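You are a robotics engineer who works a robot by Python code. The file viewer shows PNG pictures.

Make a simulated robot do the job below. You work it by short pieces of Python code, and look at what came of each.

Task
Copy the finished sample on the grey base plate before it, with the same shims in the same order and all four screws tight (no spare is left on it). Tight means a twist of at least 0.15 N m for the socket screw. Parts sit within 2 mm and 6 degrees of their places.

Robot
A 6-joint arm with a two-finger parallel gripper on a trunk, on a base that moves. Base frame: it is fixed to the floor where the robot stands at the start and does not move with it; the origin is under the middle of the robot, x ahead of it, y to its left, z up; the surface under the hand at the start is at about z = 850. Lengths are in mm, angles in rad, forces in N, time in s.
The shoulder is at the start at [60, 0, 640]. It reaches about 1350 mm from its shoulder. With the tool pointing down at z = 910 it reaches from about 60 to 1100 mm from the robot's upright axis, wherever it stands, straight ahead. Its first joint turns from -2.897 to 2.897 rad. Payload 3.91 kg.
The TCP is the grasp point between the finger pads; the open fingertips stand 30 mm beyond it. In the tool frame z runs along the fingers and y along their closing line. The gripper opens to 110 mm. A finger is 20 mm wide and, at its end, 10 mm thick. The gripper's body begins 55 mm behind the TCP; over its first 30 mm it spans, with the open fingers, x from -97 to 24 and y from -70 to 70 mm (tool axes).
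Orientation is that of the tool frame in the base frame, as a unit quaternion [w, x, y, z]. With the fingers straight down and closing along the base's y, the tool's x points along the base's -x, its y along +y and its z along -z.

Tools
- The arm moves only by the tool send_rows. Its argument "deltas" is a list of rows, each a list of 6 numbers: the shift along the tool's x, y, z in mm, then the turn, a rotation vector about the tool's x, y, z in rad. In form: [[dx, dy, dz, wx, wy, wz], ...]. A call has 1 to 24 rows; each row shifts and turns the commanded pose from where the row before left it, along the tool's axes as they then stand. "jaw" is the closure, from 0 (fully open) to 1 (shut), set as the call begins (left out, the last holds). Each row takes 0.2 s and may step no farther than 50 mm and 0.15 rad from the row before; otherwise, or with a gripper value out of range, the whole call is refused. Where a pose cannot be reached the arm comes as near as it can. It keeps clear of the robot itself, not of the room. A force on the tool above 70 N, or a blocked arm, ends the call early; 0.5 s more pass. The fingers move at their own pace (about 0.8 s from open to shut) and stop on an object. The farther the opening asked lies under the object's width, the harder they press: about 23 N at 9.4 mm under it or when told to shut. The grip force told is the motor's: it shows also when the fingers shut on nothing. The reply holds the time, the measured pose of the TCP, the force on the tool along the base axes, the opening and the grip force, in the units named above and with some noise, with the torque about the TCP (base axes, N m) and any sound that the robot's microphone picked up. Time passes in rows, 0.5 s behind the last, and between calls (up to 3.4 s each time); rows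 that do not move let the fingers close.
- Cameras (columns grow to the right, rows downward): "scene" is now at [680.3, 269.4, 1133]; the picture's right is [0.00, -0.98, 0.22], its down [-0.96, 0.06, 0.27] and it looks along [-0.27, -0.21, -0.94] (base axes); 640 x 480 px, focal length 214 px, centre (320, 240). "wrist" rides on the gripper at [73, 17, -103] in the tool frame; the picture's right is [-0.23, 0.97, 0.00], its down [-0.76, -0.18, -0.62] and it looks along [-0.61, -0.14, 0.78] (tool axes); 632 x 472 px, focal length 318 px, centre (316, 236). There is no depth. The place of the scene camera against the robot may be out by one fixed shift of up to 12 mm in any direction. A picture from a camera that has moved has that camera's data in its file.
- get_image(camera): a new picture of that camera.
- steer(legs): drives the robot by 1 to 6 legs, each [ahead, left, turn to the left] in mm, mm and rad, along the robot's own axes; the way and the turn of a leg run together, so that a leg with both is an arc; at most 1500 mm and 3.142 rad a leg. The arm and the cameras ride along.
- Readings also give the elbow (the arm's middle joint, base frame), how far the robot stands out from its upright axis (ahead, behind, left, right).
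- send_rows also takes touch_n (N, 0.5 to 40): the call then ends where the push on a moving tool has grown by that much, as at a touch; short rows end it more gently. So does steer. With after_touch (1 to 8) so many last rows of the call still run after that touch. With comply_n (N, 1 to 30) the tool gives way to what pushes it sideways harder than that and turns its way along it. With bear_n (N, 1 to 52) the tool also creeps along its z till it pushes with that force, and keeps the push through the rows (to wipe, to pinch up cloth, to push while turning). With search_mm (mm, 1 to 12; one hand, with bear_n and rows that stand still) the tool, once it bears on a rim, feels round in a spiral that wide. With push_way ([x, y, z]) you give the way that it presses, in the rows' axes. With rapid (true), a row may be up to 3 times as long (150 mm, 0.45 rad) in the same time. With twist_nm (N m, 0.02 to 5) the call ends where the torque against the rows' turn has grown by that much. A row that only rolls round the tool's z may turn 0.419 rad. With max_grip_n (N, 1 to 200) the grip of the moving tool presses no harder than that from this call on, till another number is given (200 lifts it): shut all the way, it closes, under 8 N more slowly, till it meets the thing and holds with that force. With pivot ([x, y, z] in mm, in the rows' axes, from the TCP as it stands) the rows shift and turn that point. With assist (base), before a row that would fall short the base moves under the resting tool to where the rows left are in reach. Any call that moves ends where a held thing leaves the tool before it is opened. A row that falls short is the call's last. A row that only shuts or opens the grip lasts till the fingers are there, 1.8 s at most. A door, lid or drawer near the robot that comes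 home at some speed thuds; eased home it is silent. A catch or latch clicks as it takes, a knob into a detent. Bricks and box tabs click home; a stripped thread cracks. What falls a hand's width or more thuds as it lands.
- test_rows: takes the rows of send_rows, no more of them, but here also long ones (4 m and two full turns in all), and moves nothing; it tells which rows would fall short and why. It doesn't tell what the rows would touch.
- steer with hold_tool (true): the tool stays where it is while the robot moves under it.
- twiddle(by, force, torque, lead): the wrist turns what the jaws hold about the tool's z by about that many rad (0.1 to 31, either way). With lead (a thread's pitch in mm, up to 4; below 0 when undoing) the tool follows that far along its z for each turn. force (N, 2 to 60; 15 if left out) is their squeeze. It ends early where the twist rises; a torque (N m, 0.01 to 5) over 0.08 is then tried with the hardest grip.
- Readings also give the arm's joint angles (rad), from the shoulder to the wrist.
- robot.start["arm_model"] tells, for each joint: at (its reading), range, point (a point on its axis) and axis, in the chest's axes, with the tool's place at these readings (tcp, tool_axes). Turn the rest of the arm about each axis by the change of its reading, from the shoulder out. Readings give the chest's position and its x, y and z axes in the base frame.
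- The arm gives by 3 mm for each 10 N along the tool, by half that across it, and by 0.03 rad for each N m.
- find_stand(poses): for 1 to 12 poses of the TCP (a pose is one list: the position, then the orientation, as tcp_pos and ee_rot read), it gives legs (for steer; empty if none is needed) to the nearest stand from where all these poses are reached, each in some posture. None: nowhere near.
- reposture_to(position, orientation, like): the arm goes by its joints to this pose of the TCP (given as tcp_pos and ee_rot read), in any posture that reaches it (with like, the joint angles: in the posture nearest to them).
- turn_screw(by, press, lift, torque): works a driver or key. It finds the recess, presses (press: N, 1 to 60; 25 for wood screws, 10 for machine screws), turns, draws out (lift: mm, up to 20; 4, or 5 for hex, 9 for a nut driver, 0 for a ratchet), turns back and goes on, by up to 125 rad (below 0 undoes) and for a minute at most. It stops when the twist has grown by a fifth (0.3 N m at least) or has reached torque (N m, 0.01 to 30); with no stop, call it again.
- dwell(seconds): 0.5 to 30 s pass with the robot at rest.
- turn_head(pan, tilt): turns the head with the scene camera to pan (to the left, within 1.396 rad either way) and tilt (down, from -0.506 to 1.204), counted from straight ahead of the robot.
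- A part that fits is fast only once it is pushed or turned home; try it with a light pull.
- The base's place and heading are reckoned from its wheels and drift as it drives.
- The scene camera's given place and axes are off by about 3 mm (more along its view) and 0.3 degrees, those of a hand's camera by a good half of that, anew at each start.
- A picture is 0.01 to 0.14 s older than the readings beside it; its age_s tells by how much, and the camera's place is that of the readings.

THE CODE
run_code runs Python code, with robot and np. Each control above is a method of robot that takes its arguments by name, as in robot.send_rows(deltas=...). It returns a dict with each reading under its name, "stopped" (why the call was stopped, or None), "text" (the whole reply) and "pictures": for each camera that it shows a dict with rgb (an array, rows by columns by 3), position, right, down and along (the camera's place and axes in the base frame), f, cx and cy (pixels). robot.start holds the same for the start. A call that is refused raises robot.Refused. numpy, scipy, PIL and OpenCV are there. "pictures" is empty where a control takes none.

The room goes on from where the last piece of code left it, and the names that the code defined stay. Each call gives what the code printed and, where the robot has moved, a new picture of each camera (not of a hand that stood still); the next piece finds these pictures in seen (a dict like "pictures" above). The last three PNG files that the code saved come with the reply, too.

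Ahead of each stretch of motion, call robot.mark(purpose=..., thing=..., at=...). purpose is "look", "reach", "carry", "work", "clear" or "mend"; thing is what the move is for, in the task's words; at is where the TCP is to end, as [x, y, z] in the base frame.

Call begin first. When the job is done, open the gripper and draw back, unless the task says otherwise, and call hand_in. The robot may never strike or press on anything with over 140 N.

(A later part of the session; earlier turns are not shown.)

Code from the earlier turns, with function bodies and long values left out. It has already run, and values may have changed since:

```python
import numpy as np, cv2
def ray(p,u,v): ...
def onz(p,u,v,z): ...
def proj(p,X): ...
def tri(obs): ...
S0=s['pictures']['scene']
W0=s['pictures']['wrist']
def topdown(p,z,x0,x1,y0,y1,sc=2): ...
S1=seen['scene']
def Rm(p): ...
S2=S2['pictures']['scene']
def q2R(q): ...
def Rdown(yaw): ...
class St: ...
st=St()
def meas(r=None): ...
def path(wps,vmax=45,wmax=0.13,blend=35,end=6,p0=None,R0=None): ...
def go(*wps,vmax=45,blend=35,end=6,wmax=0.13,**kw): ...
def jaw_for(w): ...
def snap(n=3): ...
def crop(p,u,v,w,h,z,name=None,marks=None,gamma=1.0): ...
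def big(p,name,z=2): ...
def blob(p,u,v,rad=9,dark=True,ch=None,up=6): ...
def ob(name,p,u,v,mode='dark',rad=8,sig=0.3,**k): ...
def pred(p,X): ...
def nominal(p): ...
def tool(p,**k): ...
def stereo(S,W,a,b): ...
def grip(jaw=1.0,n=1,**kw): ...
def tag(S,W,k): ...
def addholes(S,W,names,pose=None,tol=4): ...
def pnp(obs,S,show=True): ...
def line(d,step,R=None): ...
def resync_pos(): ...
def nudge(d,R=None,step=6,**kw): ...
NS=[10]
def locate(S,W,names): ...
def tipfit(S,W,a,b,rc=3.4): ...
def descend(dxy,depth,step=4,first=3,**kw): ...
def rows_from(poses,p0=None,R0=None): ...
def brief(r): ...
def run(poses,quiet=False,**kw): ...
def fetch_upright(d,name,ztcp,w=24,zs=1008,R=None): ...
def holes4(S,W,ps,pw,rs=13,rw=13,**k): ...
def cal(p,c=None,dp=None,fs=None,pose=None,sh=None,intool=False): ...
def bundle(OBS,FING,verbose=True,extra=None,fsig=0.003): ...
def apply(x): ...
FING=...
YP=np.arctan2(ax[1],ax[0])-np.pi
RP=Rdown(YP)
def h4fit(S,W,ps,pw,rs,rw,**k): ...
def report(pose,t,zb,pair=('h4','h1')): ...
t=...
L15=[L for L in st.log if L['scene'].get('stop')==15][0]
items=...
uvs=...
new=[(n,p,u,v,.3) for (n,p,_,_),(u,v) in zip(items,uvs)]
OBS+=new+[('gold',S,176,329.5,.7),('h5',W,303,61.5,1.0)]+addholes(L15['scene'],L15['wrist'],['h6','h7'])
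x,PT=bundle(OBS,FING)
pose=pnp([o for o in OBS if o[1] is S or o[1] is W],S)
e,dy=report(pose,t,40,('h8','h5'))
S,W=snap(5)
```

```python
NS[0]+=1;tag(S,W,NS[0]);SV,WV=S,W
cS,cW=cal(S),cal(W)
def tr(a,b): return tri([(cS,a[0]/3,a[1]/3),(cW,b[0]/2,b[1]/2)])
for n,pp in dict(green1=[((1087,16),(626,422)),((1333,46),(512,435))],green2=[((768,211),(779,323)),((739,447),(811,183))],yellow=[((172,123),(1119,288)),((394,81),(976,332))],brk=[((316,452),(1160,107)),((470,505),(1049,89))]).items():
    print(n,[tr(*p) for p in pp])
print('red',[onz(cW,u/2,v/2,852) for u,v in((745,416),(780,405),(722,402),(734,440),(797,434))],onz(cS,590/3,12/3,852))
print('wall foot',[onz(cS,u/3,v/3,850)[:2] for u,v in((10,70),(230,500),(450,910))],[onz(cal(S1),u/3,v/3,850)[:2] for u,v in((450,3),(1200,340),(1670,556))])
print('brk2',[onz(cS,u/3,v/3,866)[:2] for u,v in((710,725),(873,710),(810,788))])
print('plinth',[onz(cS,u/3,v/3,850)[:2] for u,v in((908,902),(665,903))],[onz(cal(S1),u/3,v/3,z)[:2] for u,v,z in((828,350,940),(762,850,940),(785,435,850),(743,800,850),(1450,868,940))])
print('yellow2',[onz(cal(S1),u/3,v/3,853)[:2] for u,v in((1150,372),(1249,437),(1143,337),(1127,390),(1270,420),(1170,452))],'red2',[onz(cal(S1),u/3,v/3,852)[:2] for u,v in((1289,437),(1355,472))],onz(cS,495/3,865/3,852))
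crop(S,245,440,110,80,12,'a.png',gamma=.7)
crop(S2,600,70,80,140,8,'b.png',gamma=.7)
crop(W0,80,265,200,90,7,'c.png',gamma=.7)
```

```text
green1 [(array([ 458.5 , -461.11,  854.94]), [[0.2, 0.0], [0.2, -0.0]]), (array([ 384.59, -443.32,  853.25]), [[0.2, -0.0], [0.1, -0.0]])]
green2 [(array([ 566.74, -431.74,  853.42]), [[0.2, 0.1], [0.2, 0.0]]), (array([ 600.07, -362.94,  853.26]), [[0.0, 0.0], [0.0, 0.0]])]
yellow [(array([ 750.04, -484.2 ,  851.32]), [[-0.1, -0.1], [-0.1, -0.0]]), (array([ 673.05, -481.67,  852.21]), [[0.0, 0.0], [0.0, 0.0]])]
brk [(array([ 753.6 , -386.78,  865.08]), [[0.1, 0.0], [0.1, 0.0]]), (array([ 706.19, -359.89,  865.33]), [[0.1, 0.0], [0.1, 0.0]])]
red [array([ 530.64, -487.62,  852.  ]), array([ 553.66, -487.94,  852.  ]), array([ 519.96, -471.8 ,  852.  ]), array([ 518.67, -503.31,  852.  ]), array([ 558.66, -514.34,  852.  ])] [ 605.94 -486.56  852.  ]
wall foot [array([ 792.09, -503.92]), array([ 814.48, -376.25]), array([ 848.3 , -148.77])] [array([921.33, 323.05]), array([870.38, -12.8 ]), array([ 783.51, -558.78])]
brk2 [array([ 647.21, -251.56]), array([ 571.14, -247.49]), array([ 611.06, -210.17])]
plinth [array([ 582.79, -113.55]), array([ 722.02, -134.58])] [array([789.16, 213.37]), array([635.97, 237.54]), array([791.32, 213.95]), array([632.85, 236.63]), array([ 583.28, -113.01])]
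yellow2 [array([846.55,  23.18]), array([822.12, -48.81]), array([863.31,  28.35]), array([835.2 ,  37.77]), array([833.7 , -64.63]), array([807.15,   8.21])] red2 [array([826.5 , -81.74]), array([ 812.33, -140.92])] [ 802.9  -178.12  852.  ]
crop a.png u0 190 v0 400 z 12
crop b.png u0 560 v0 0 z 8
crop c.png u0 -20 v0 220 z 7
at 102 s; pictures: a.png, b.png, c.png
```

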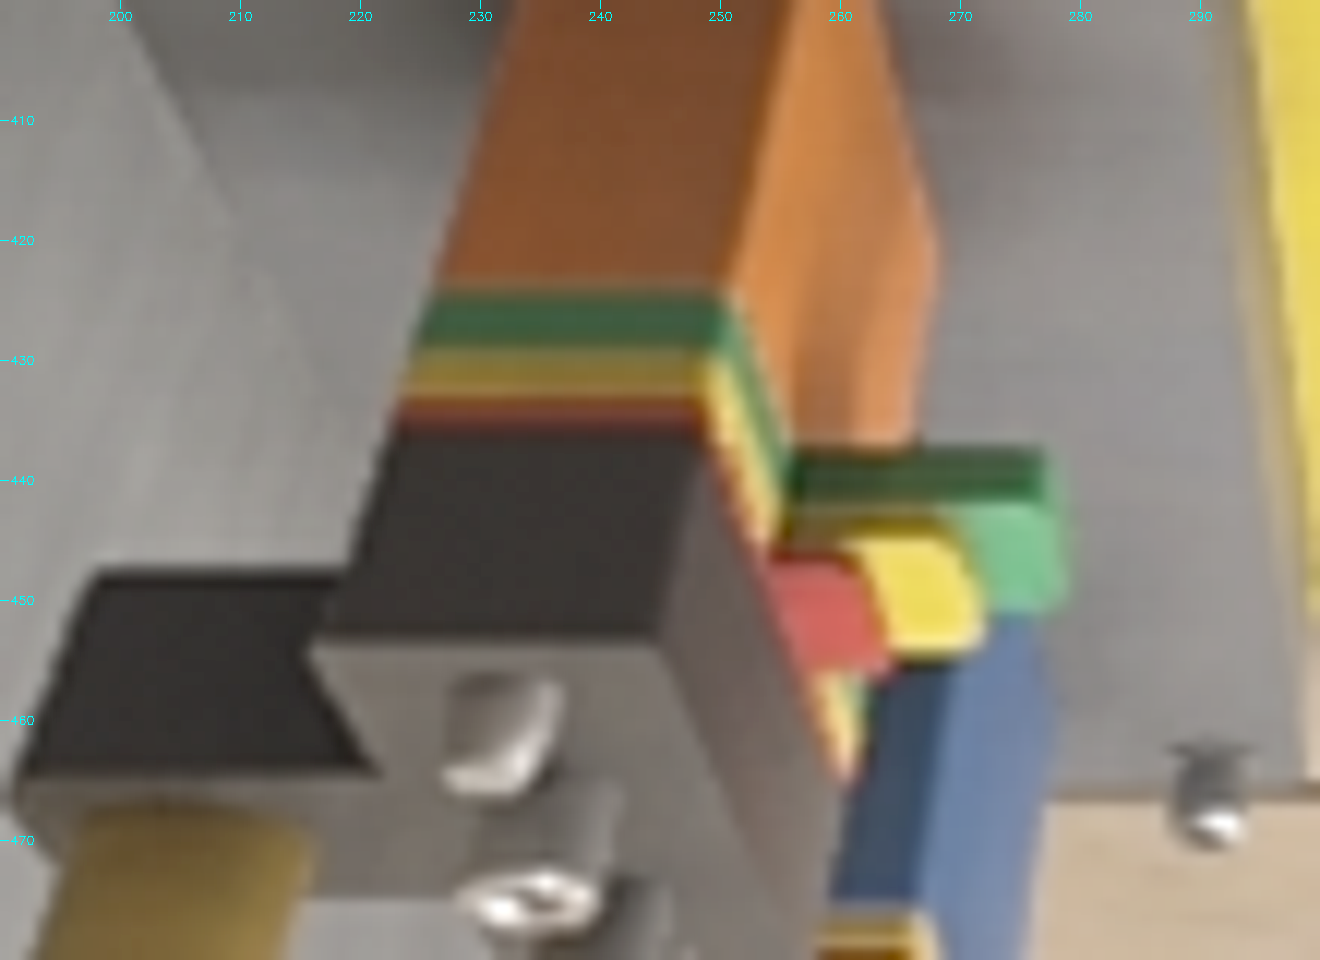

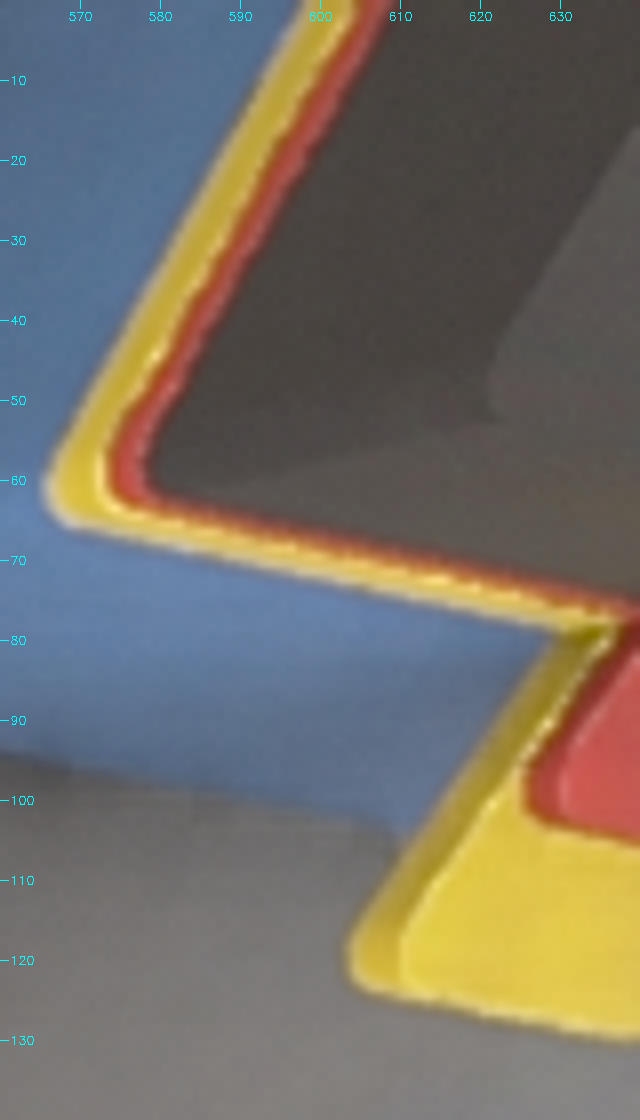

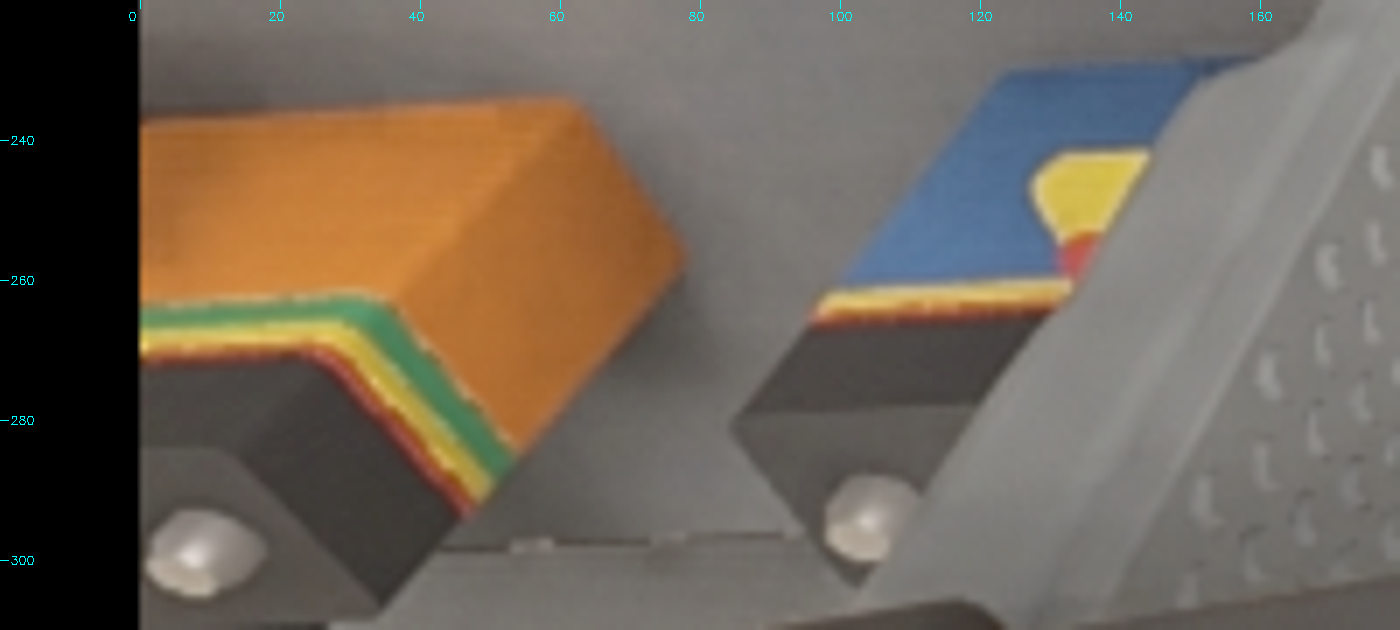

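```python
print(st.last['stands out'],st.last['tcp_pos'],st.last['joint angles'],st.last['elbow'])
q=tool(W0)
for uv in((90,317),(550,243),(40,390),(618,315),(552,237),(582,236),(607,264),(85,311),(123,306),(68,337)):
    print(uv,[onz(q,*uv,z) for z in(-50,-55,-60)])
for uv in((45,400),(600,331),(632,342),(0,455)):
    print(uv,[onz(q,*uv,z) for z in(-70,-75,-80)])
TA=np.array([np.cos(np.radians(8.8)),-np.sin(np.radians(8.8)),0]);TB=np.array([np.sin(np.radians(8.8)),np.cos(np.radians(8.8)),0])
def ab(P): P=np.array(P,float);return np.array([P@TA,P@TB,P[2]])
def xy(a,b,z): return a*TA+b*TB+[0,0,z]
c0,c1=cal(S0),cal(S1)
print('sample dowels',ab(tri([(c0,1428/3,440/3),(c1,1157/3,664/3)])[0]),ab(tri([(cS,694/3,1392/3),(c1,1678/3,763/3)])[0]))
print('grey collar',ab(onz(c1,1310/3,522/3,1034)),'arm end',[ab(onz(c1,u/3,v/3,1030)) for u,v in((1275,447),(1255,453),(1320,460))],'gold',[ab(onz(c1,1718/3,634/3,z)) for z in(1050,1055)],ab(onz(cS,575/3,1398/3,1030)))
print('grey tip',[ab(onz(c1,1516/3,480/3,z)) for z in(1070,1075,1080)])
print('plate rear',ab(onz(c1,915/3,380/3,965.5)),ab(onz(cS,560/3,1125/3,965.5)),ab(onz(cS,857/3,1125/3,965.5)),'bolts',ab(onz(cS,593/3,1163/3,974)),ab(onz(cS,825/3,1163/3,974)))
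print('wall',[ab(onz(cS,u/3,v/3,850)) for u,v in((10,70),(230,500),(450,910))],[ab(onz(c1,u/3,v/3,850)) for u,v in((450,3),(1200,340),(1670,556))])
crop(S1,420,150,150,100,9,'a.png');crop(S0,490,60,150,110,9,'b.png')
```

```text
[577.0, 305.0, 305.0, 435.0] [518.6, -320.8, 1090.1] [0.613, -0.059, 0.0, 1.6, 0.005, 1.599, 1.114] [68.8, -6.9, 1236.2]
(90, 317) [array([ 17.7 , -61.46, -50.  ]), array([ 22.84, -54.42, -55.  ]), array([ 27.98, -47.38, -60.  ])]
(550, 243) [array([ 17.23,  58.43, -50.  ]), array([ 22.41,  54.66, -55.  ]), array([ 27.59,  50.89, -60.  ])]
(40, 390) [array([ -15.33, -107.14,  -50.  ]), array([ -7.21, -95.99, -55.  ]), array([  0.9 , -84.83, -60.  ])]
(618, 315) [array([-15.66,  83.01, -50.  ]), array([ -7.52,  77.02, -55.  ]), array([  0.63,  71.04, -60.  ])]
(552, 237) [array([ 19.03,  58.48, -50.  ]), array([ 24.05,  54.7 , -55.  ]), array([ 29.06,  50.93, -60.  ])]
(582, 236) [array([ 17.79,  65.  , -50.  ]), array([ 22.92,  60.64, -55.  ]), array([ 28.05,  56.28, -60.  ])]
(607, 264) [array([  6.9 ,  73.39, -50.  ]), array([ 13.01,  68.27, -55.  ]), array([ 19.12,  63.15, -60.  ])]
(85, 311) [array([ 20.33, -61.04, -50.  ]), array([ 25.23, -54.04, -55.  ]), array([ 30.13, -47.05, -60.  ])]
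(123, 306) [array([ 19.83, -49.64, -50.  ]), array([ 24.77, -43.67, -55.  ]), array([ 29.72, -37.7 , -60.  ])]
(68, 337) [array([ 10.83, -74.15, -50.  ]), array([ 16.59, -65.97, -55.  ]), array([ 22.35, -57.79, -60.  ])]
(45, 400) [array([ 12.55, -65.16, -70.  ]), array([ 21.31, -53.64, -75.  ]), array([ 30.07, -42.11, -80.  ])]
(600, 331) [array([ 12.32,  57.46, -70.  ]), array([ 21.12,  51.7 , -75.  ]), array([ 29.91,  45.94, -80.  ])]
(632, 342) [array([  6.84,  64.78, -70.  ]), array([ 16.4 ,  57.99, -75.  ]), array([ 25.97,  51.2 , -80.  ])]
(0, 455) [array([ -16.4 , -107.06,  -70.  ]), array([ -3.56, -89.63, -75.  ]), array([  9.28, -72.2 , -80.  ])]
sample dowels [ 661.38  270.91 1037.39] [ 660.75   36.11 1036.74]
grey collar [ 701.02  229.85 1034.  ] arm end [array([ 716.88,  240.23, 1030.  ]), array([ 713.9 ,  246.01, 1030.  ]), array([ 717.92,  225.19, 1030.  ])] gold [array([ 701.14,   65.85, 1050.  ]), array([ 698.44,   81.27, 1055.  ])] [ 718.14   68.76 1030.  ]
grey tip [array([ 704.45,  220.22, 1070.  ]), array([ 700.82,  229.5 , 1075.  ]), array([ 697.18,  238.77, 1080.  ])]
plate rear [735.05 310.42 965.5 ] [736.54  -6.68 965.5 ] [607.65  -6.67 965.5 ] bolts [721.65   6.66 974.  ] [621.33   6.62 974.  ]
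wall [array([ 859.86, -376.81,  850.  ]), array([ 862.46, -247.22,  850.  ]), array([861.08, -17.24, 850.  ])] [array([861.07, 460.2 , 850.  ]), array([862.09, 120.5 , 850.  ]), array([ 859.77, -432.34,  850.  ])]
crop a.png u0 345 v0 100 z 9
crop b.png u0 415 v0 5 z 9
at 102 s; pictures: a.png, b.png
```

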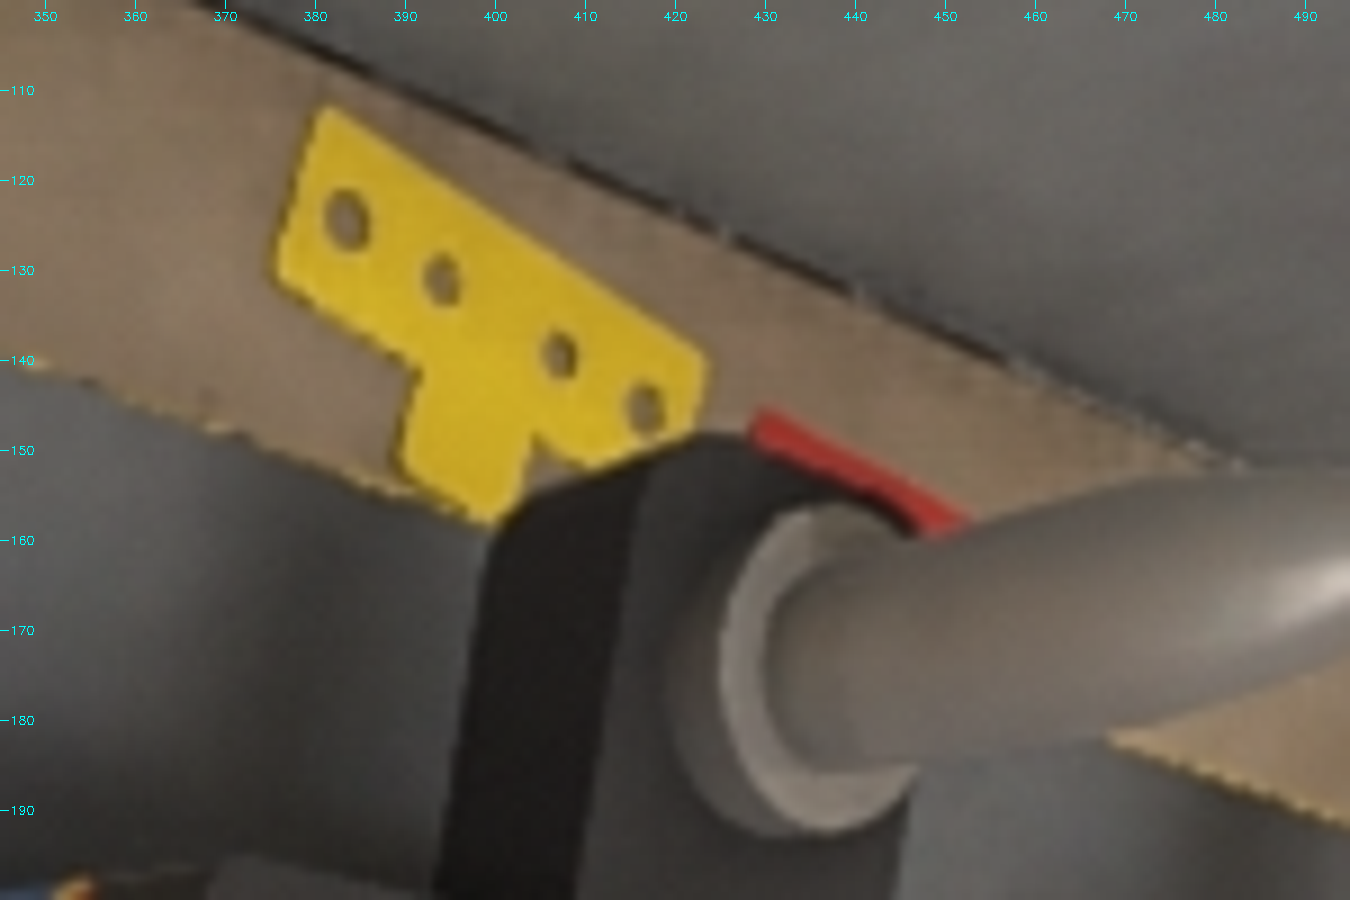

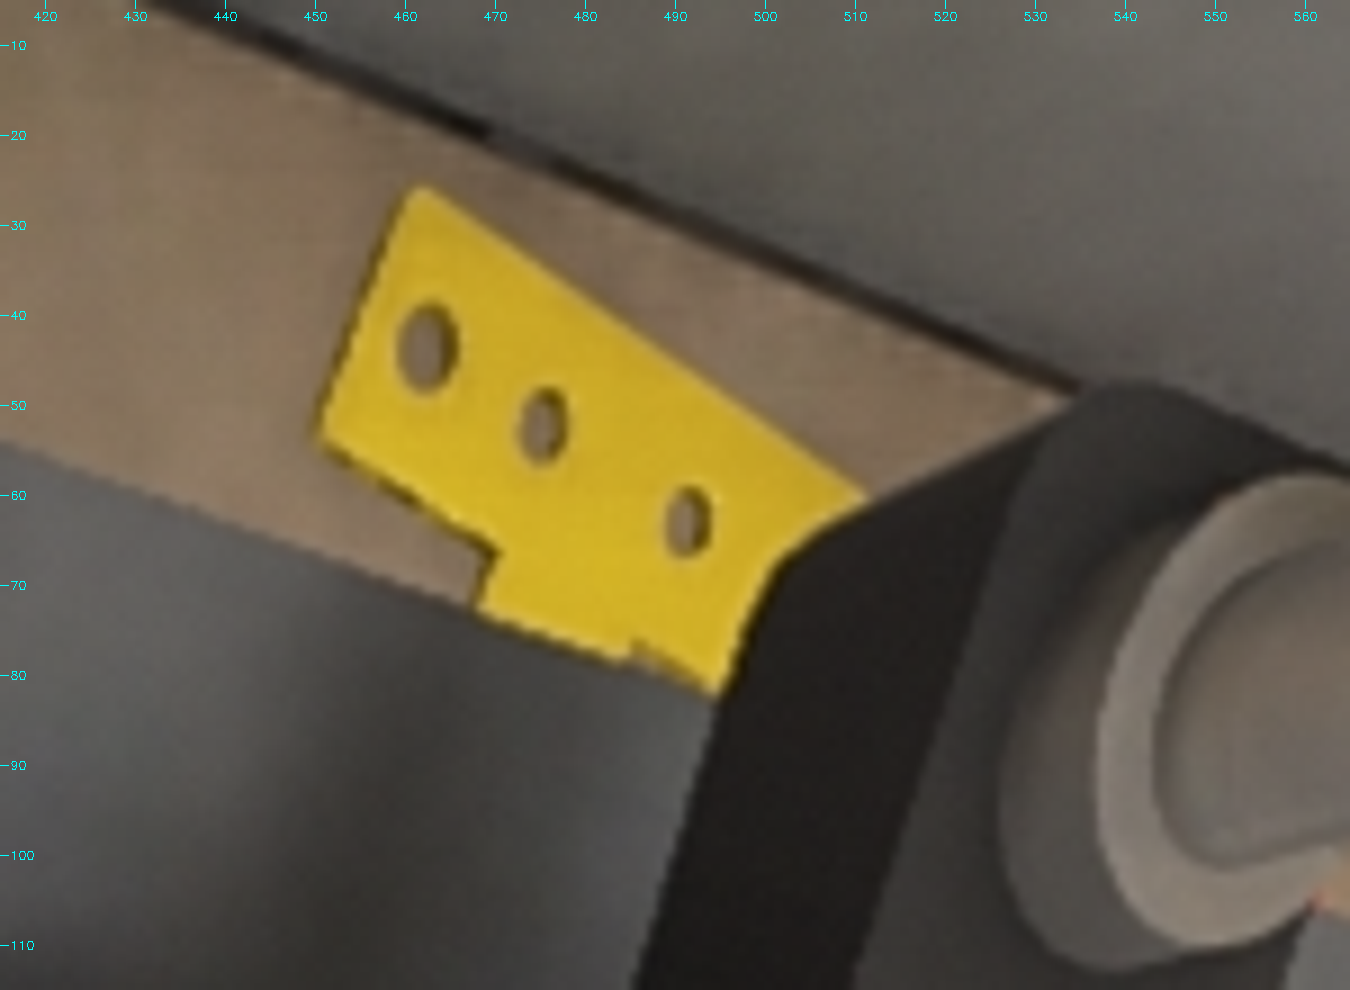

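```python
def shim_pose(hA,hB,tabdir,tab,z):
    """grip across the tab: returns TCP position and yaw (tab on the tool's -y side)"""
    hA=np.array(hA[:2],float);hB=np.array(hB[:2],float);c=(hA+hB)/2;u=(hB-hA)/np.linalg.norm(hB-hA);n=np.array([-u[1],u[0]])
    if n@np.array(tabdir)<0:n=-n
    y=-n;yaw=np.arctan2(-y[0],y[1])
    return np.r_[c+n*tab/2,z],yaw
P,yw=shim_pose((566.7,-431.7),(600.1,-362.9),(-1,0),28,925);print(P,np.degrees(yw))
RG=Rdown(yw)
robot.mark(purpose="reach",thing="green shim",at=[float(P[0]),float(P[1]),880])
resync_pos()
r=go((P+[0,0,50],RG),(P,RG),vmax=40,jaw=jaw_for(76))
S,W=snap();big(S,'a.png');big(W,'b.png');print(r['stands out'])
```

```text
[ 570.81 -391.19  925.  ] -115.89495565485345
t 103.7 tcp [ 571.5 -390.2  922.8] yaw -115.83 zaxis [0.0006, 0.0028, -1.0] F [0.3, 0.4, -0.4] T [0.0, -0.01, 0.04] w 76.1 g 0.0 stop: None
   err [ 0.69  0.99 -2.2 ] [0.0028, -0.0006, 0.0011]
[644.0, 305.0, 305.0, 504.0]
at 104 s; pictures: scene, wrist, a.png, b.png
```

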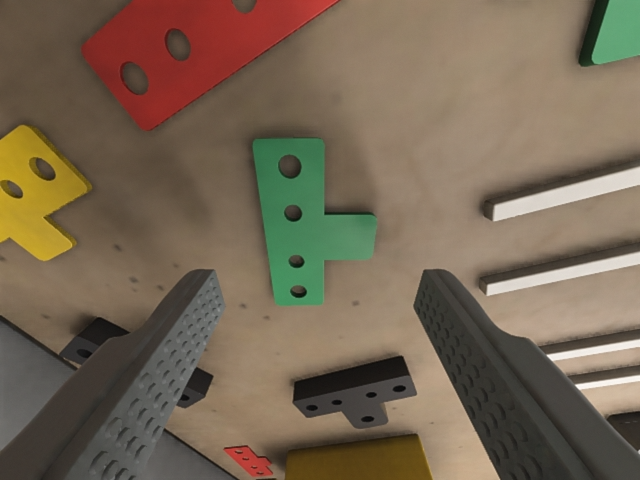

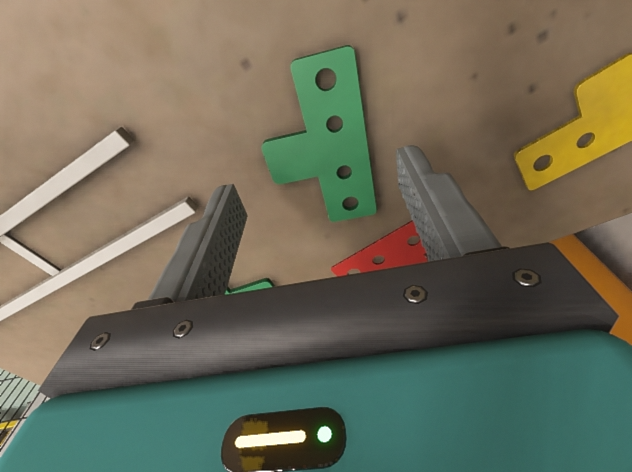

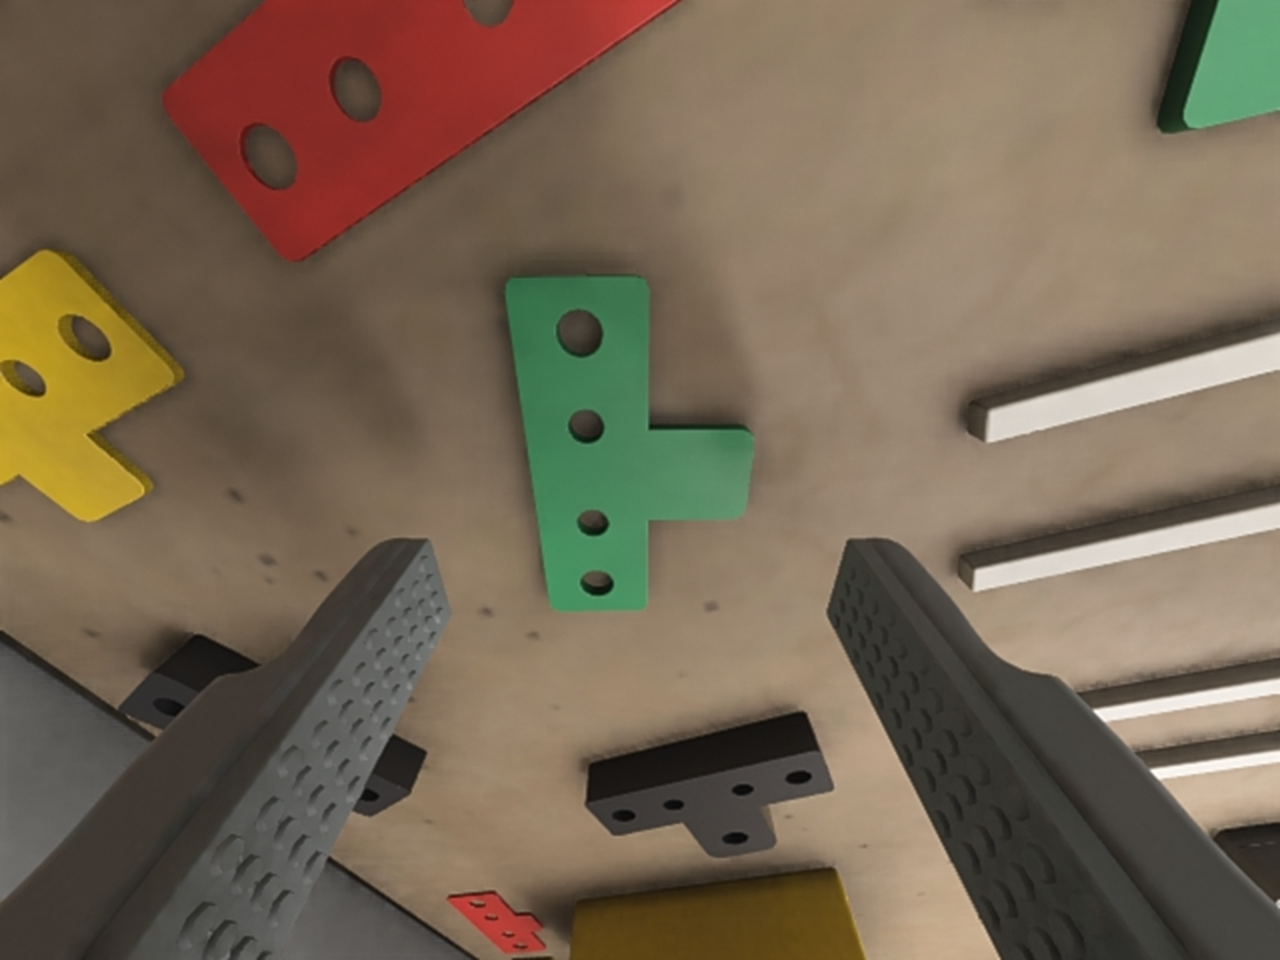

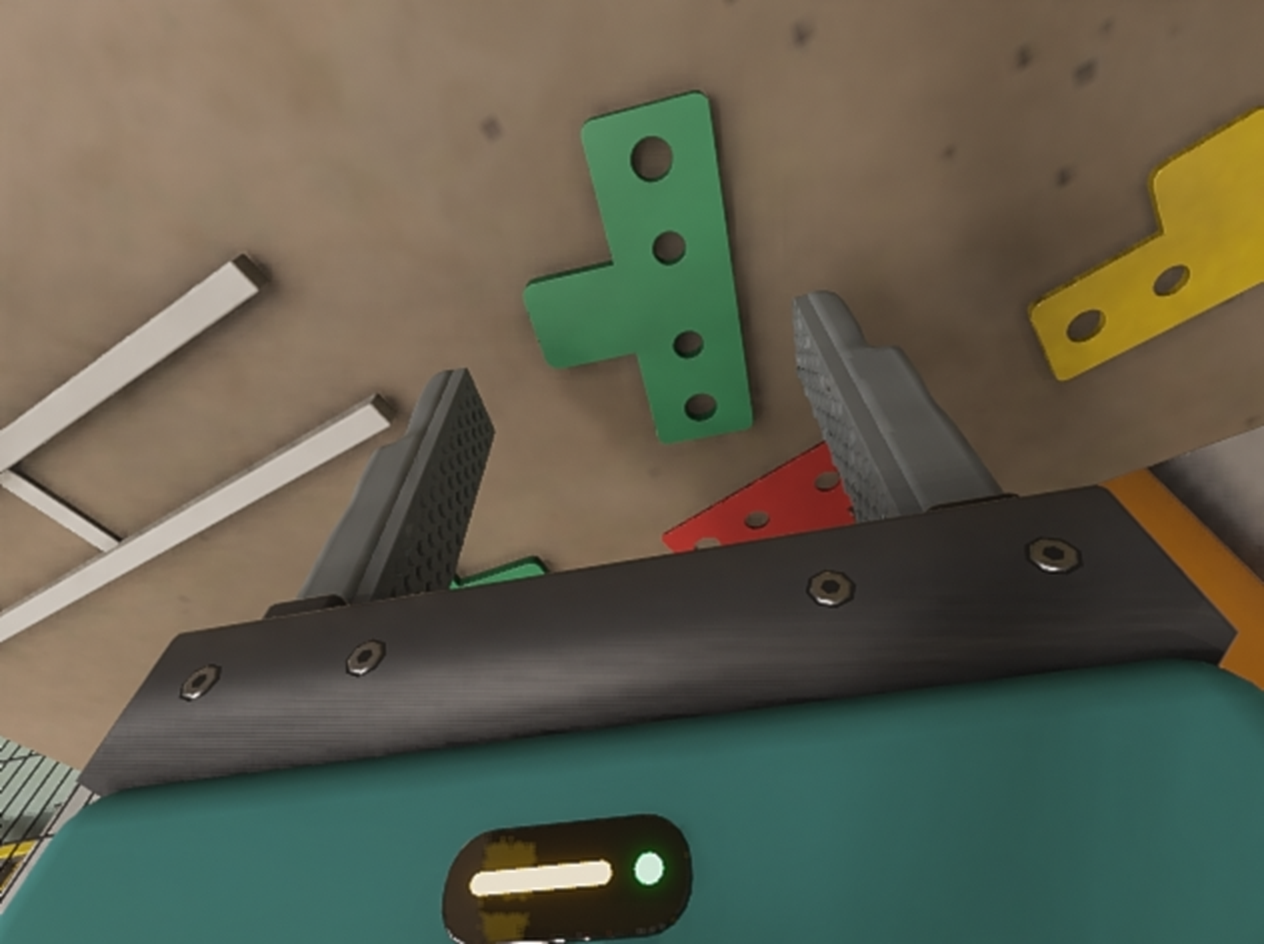

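```python
NS[0]+=1;tag(S,W,NS[0]);SG,WG=S,W
GCH=[-1,1,0]
t=h4fit(S,W,[(290,166.5),(293,213),(296.5,261),(298.5,291)],[(350.5,203.5),(344,172),(334.5,124),(325.5,79.5)],[15,12,11,11],[11,11,12,14],ch=GCH)
print('shim top',S['tcp']+S['R']@t[:3])
for a,b in(((355.5,303),(245.5,64)),((243,305.5),(400.5,17.5)),((117.5,247),(532,88.5)),((133.5,280),(542.5,36))):
    A=blob(S,*a,6);B=blob(W,*b,9);X,e=stereo(S,W,A[:2],B[:2]);print('speck',S['tcp']+S['R']@X,e)
q=tool(S);print('tab end',onz(q,375,236,t[2]),'back',onz(q,264.5,225,t[2]),'front',onz(q,324.3,190,t[2]),'tab sides',onz(q,350,214.7,t[2]),onz(q,350,259.7,t[2]))
cS=cal(S)
print('red2',[ab(onz(cS,u/2,v/2,852)) for u,v in((477,904),(491,917),(507,935),(522,947))])
crop(S,255,460,70,40,16,'a.png');crop(S,320,250,130,120,8,'b.png',gamma=.7)
```

```text
part centre [-1.62 13.55 69.12] yaw -0.12 pitch -0.01 deg res [ 0.09 -0.01  0.09 -0.07 -0.03  0.11  0.07 -0.03  0.15  0.    0.02  0.04  0.1  -0.03 -0.01 -0.04]
shim top [ 583.03 -397.38  853.67]
speck [ 571.84 -333.1   849.37] [[0.1, 0.0], [0.2, -0.1]]
speck [ 642.34 -365.05  849.74] [[0.0, 0.0], [0.1, 0.0]]
speck [ 680.39 -435.7   849.99] [[-0.2, -0.0], [-0.1, -0.1]]
speck [ 691.47 -414.26  849.96] [[-0.0, 0.0], [-0.0, -0.0]]
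tab end [ -3.02 -30.12  69.12] back [-9.69 29.34 69.12] front [-28.42  -2.28  69.12] tab sides [-15.48 -15.68  69.12] [ 12.47 -17.5   69.12]
red2 [array([807.66, -43.3 , 852.  ]), array([808.86, -22.01, 852.  ]), array([812.86,   9.61, 852.  ]), array([812.89,  33.6 , 852.  ])]
crop a.png u0 220 v0 440 z 16
crop b.png u0 255 v0 190 z 8
at 104 s; pictures: a.png, b.png
```

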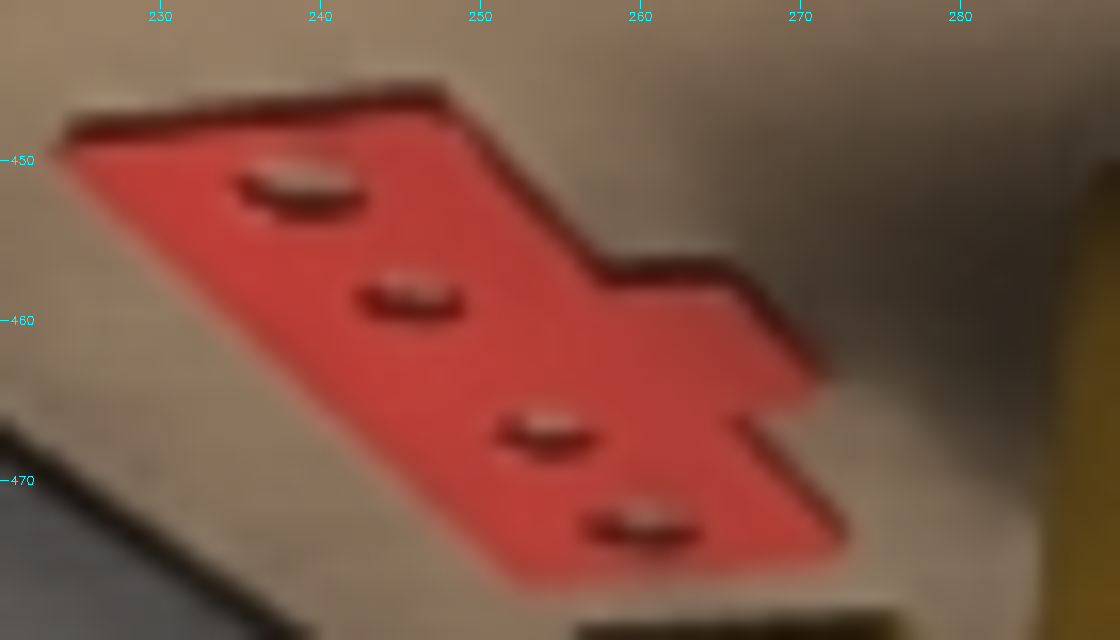

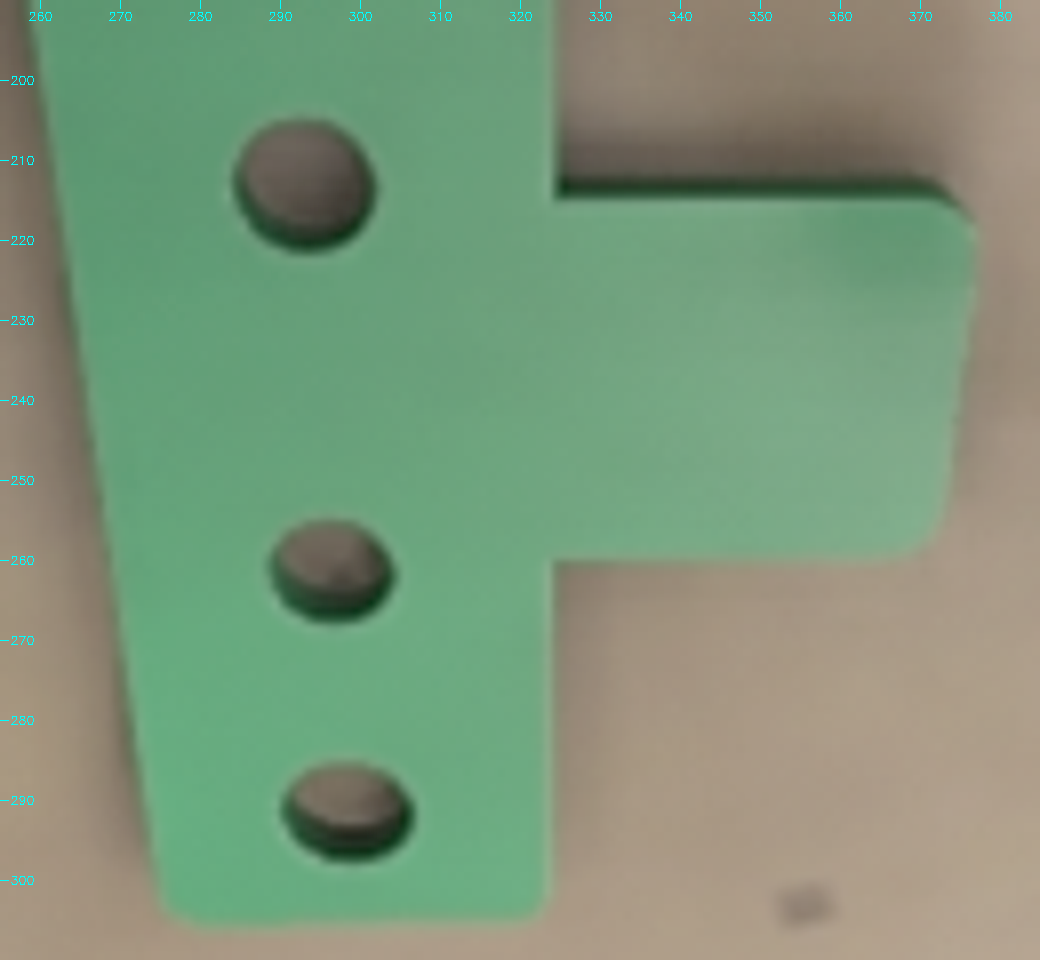

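```python
def down_to_table(S,t,tab,ztab=850.0,R=None,jaw=None):
    Pw=S['tcp']+S['R']@(t[:3]+[0,-tab/2,0]);resync_pos()
    R=st.cR if R is None else R
    kw={} if jaw is None else dict(jaw=jaw)
    r=go(([Pw[0],Pw[1],ztab+48],R),([Pw[0],Pw[1],ztab+37],R),vmax=20,blend=5,**kw)
    e=Pw[:2]-meas()[0][:2]
    return descend(e if np.linalg.norm(e)>1.5 else [0,0],14,step=2,first=2,touch_n=2.5)
r=down_to_table(S,t,28,jaw=jaw_for(72))
r=robot.send_rows(deltas=[[0]*6]*2,bear_n=2);st.last=r;brief(r)
```

```text
t 104.8 tcp [ 569.4 -391.6  888.5] yaw -115.83 zaxis [-0.0015, 0.0061, -1.0] F [0.0, -0.6, -0.4] T [-0.01, 0.0, 0.02] w 72.4 g 0.1 stop: None
   err [-1.03 -0.32  1.5 ] [0.0061, 0.0015, 0.0011]
t 106.6 tcp [ 570.5 -391.8  880.5] yaw -115.83 zaxis [-0.0032, 0.0051, -1.0] F [-1.6, -0.2, -0.4] T [-0.01, -0.01, 0.01] w 72.4 g 0.1 stop: stopped in row 7: the force on the tool changed by as much as was asked; the commanded pose now lies on the row's line, as far along as the tool got
   err [0. 0. 0.] [0.0051, 0.0032, 0.0011]
t 107.2 tcp [ 570.5 -391.4  880. ] yaw -115.89 zaxis [0.0017, 0.0011, -1.0] F [1.8, -2.1, 2.6] T [-0.13, -0.13, 0.01] w 72.7 g 1.5 stop: None
   >> mean force: [0.63, -1.06, 1.06]
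at 107 s; pictures: scene, wrist
```

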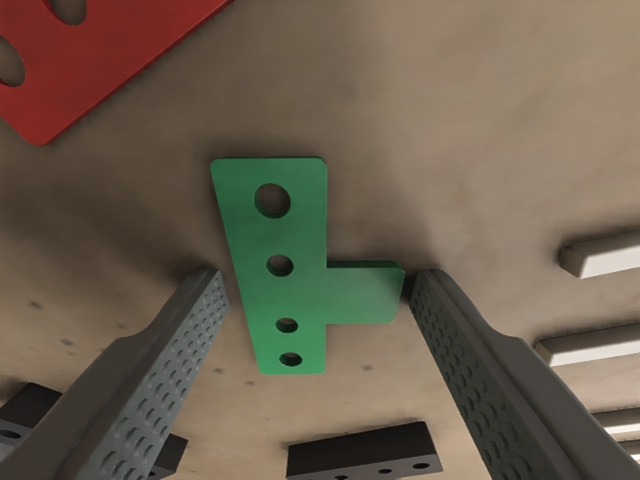

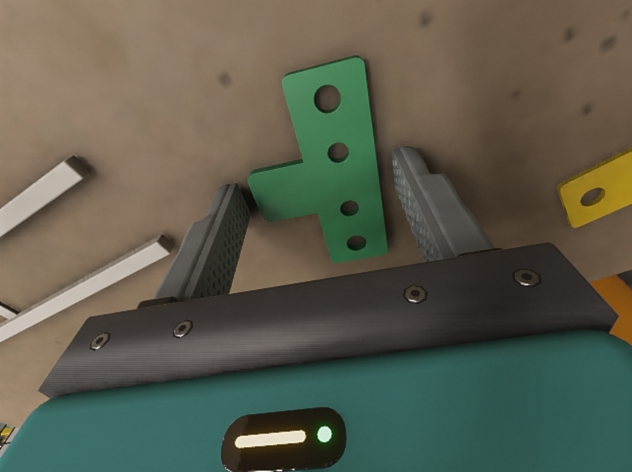

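```python
resync_pos()
r=grip(1.0)
robot.mark(purpose="carry",thing="green shim onto the orange riser",at=[314.5,25.3,946])
r=run(line([0,0,25],6))
S,W=snap()
```

```text
t 108.2 tcp [ 570.2 -391.3  880. ] yaw -115.89 zaxis [0.0017, 0.0011, -1.0] F [-0.6, -2.9, 4.0] T [-0.09, -0.08, -0.03] w 59.2 g 23.1 stop: None
   >> mean force: [-0.21, -0.69, 3.84]
   err [-0.3  0.1  0. ] [0.0011, -0.0017, 0.0]
t 109.7 tcp [ 570.5 -391.6  904. ] yaw -115.89 zaxis [0.0, 0.0, -1.0] F [-0.2, -0.7, -1.4] T [0.01, 0.01, 0.04] w 59.2 g 22.6 stop: None
   err [ 0.  -0.2 -1. ] [0.0, 0.0, 0.0]
at 110 s; pictures: scene, wrist
```

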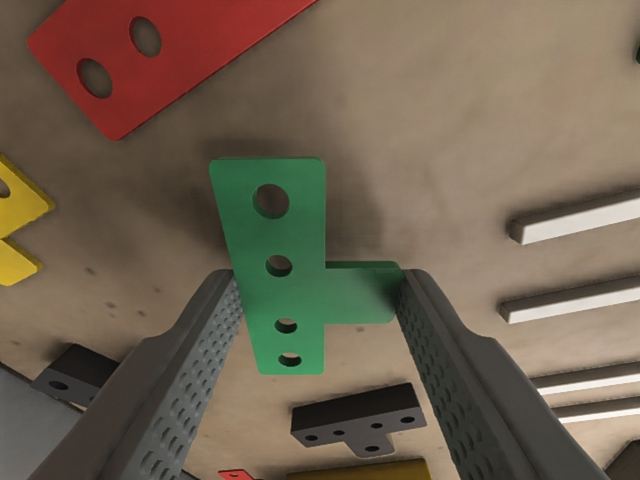

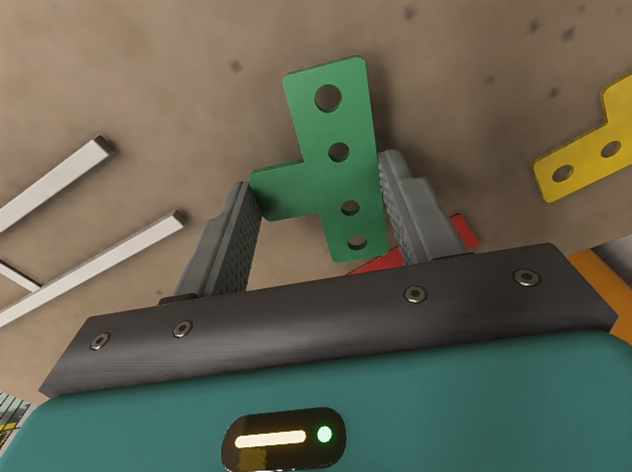

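```python
NS[0]+=1;tag(S,W,NS[0])
t=h4fit(S,W,[(271,201),(279,265.5),(286,326),(290,359.5)],[(357,243),(350,208),(339,152),(328,98)],[23,18,15,15],[13,13,14,18],ch=GCH)
CA=(PT['h1']+PT['h4'])/2;CB=(PT['h5']+PT['h8'])/2
def over(C,t,zb,zbot):
    """TCP pose that puts the held part's hole centre over C, with its underside (zb below its top) at zbot"""
    R=Rdown(YP+t[3]);P=np.array([C[0],C[1],zbot])-R@(t[:3]+[0,0,zb]);return P,R
P,R=over(CB,t,4,954);print(P)
resync_pos()
r=go(([st.cp[0]-15,st.cp[1]+20,1005],st.cR),([P[0],P[1],1005],R),(P,R),vmax=45,blend=30)
S,W=snap();big(S,'a.png');big(W,'b.png')
```

```text
part centre [ 1.08 13.71 26.43] yaw -0.10 pitch 0.52 deg res [ 0.09  0.4  -0.18 -0.25  0.27 -0.35  0.21  0.29 -0.13  0.19  0.2  -0.16  0.2   0.02  0.16  0.13]
[314.36  24.46 984.43]
t 114.2 tcp [314.6  25.7 985.7] yaw -99.08 zaxis [0.0002, 0.0028, -1.0] F [0.2, 0.2, -0.8] T [-0.02, -0.03, -0.05] w 59.2 g 23.1 stop: None
   err [0.24 1.24 1.27] [0.0028, -0.0002, -0.0034]
at 114 s; pictures: scene, wrist, a.png, b.png
```

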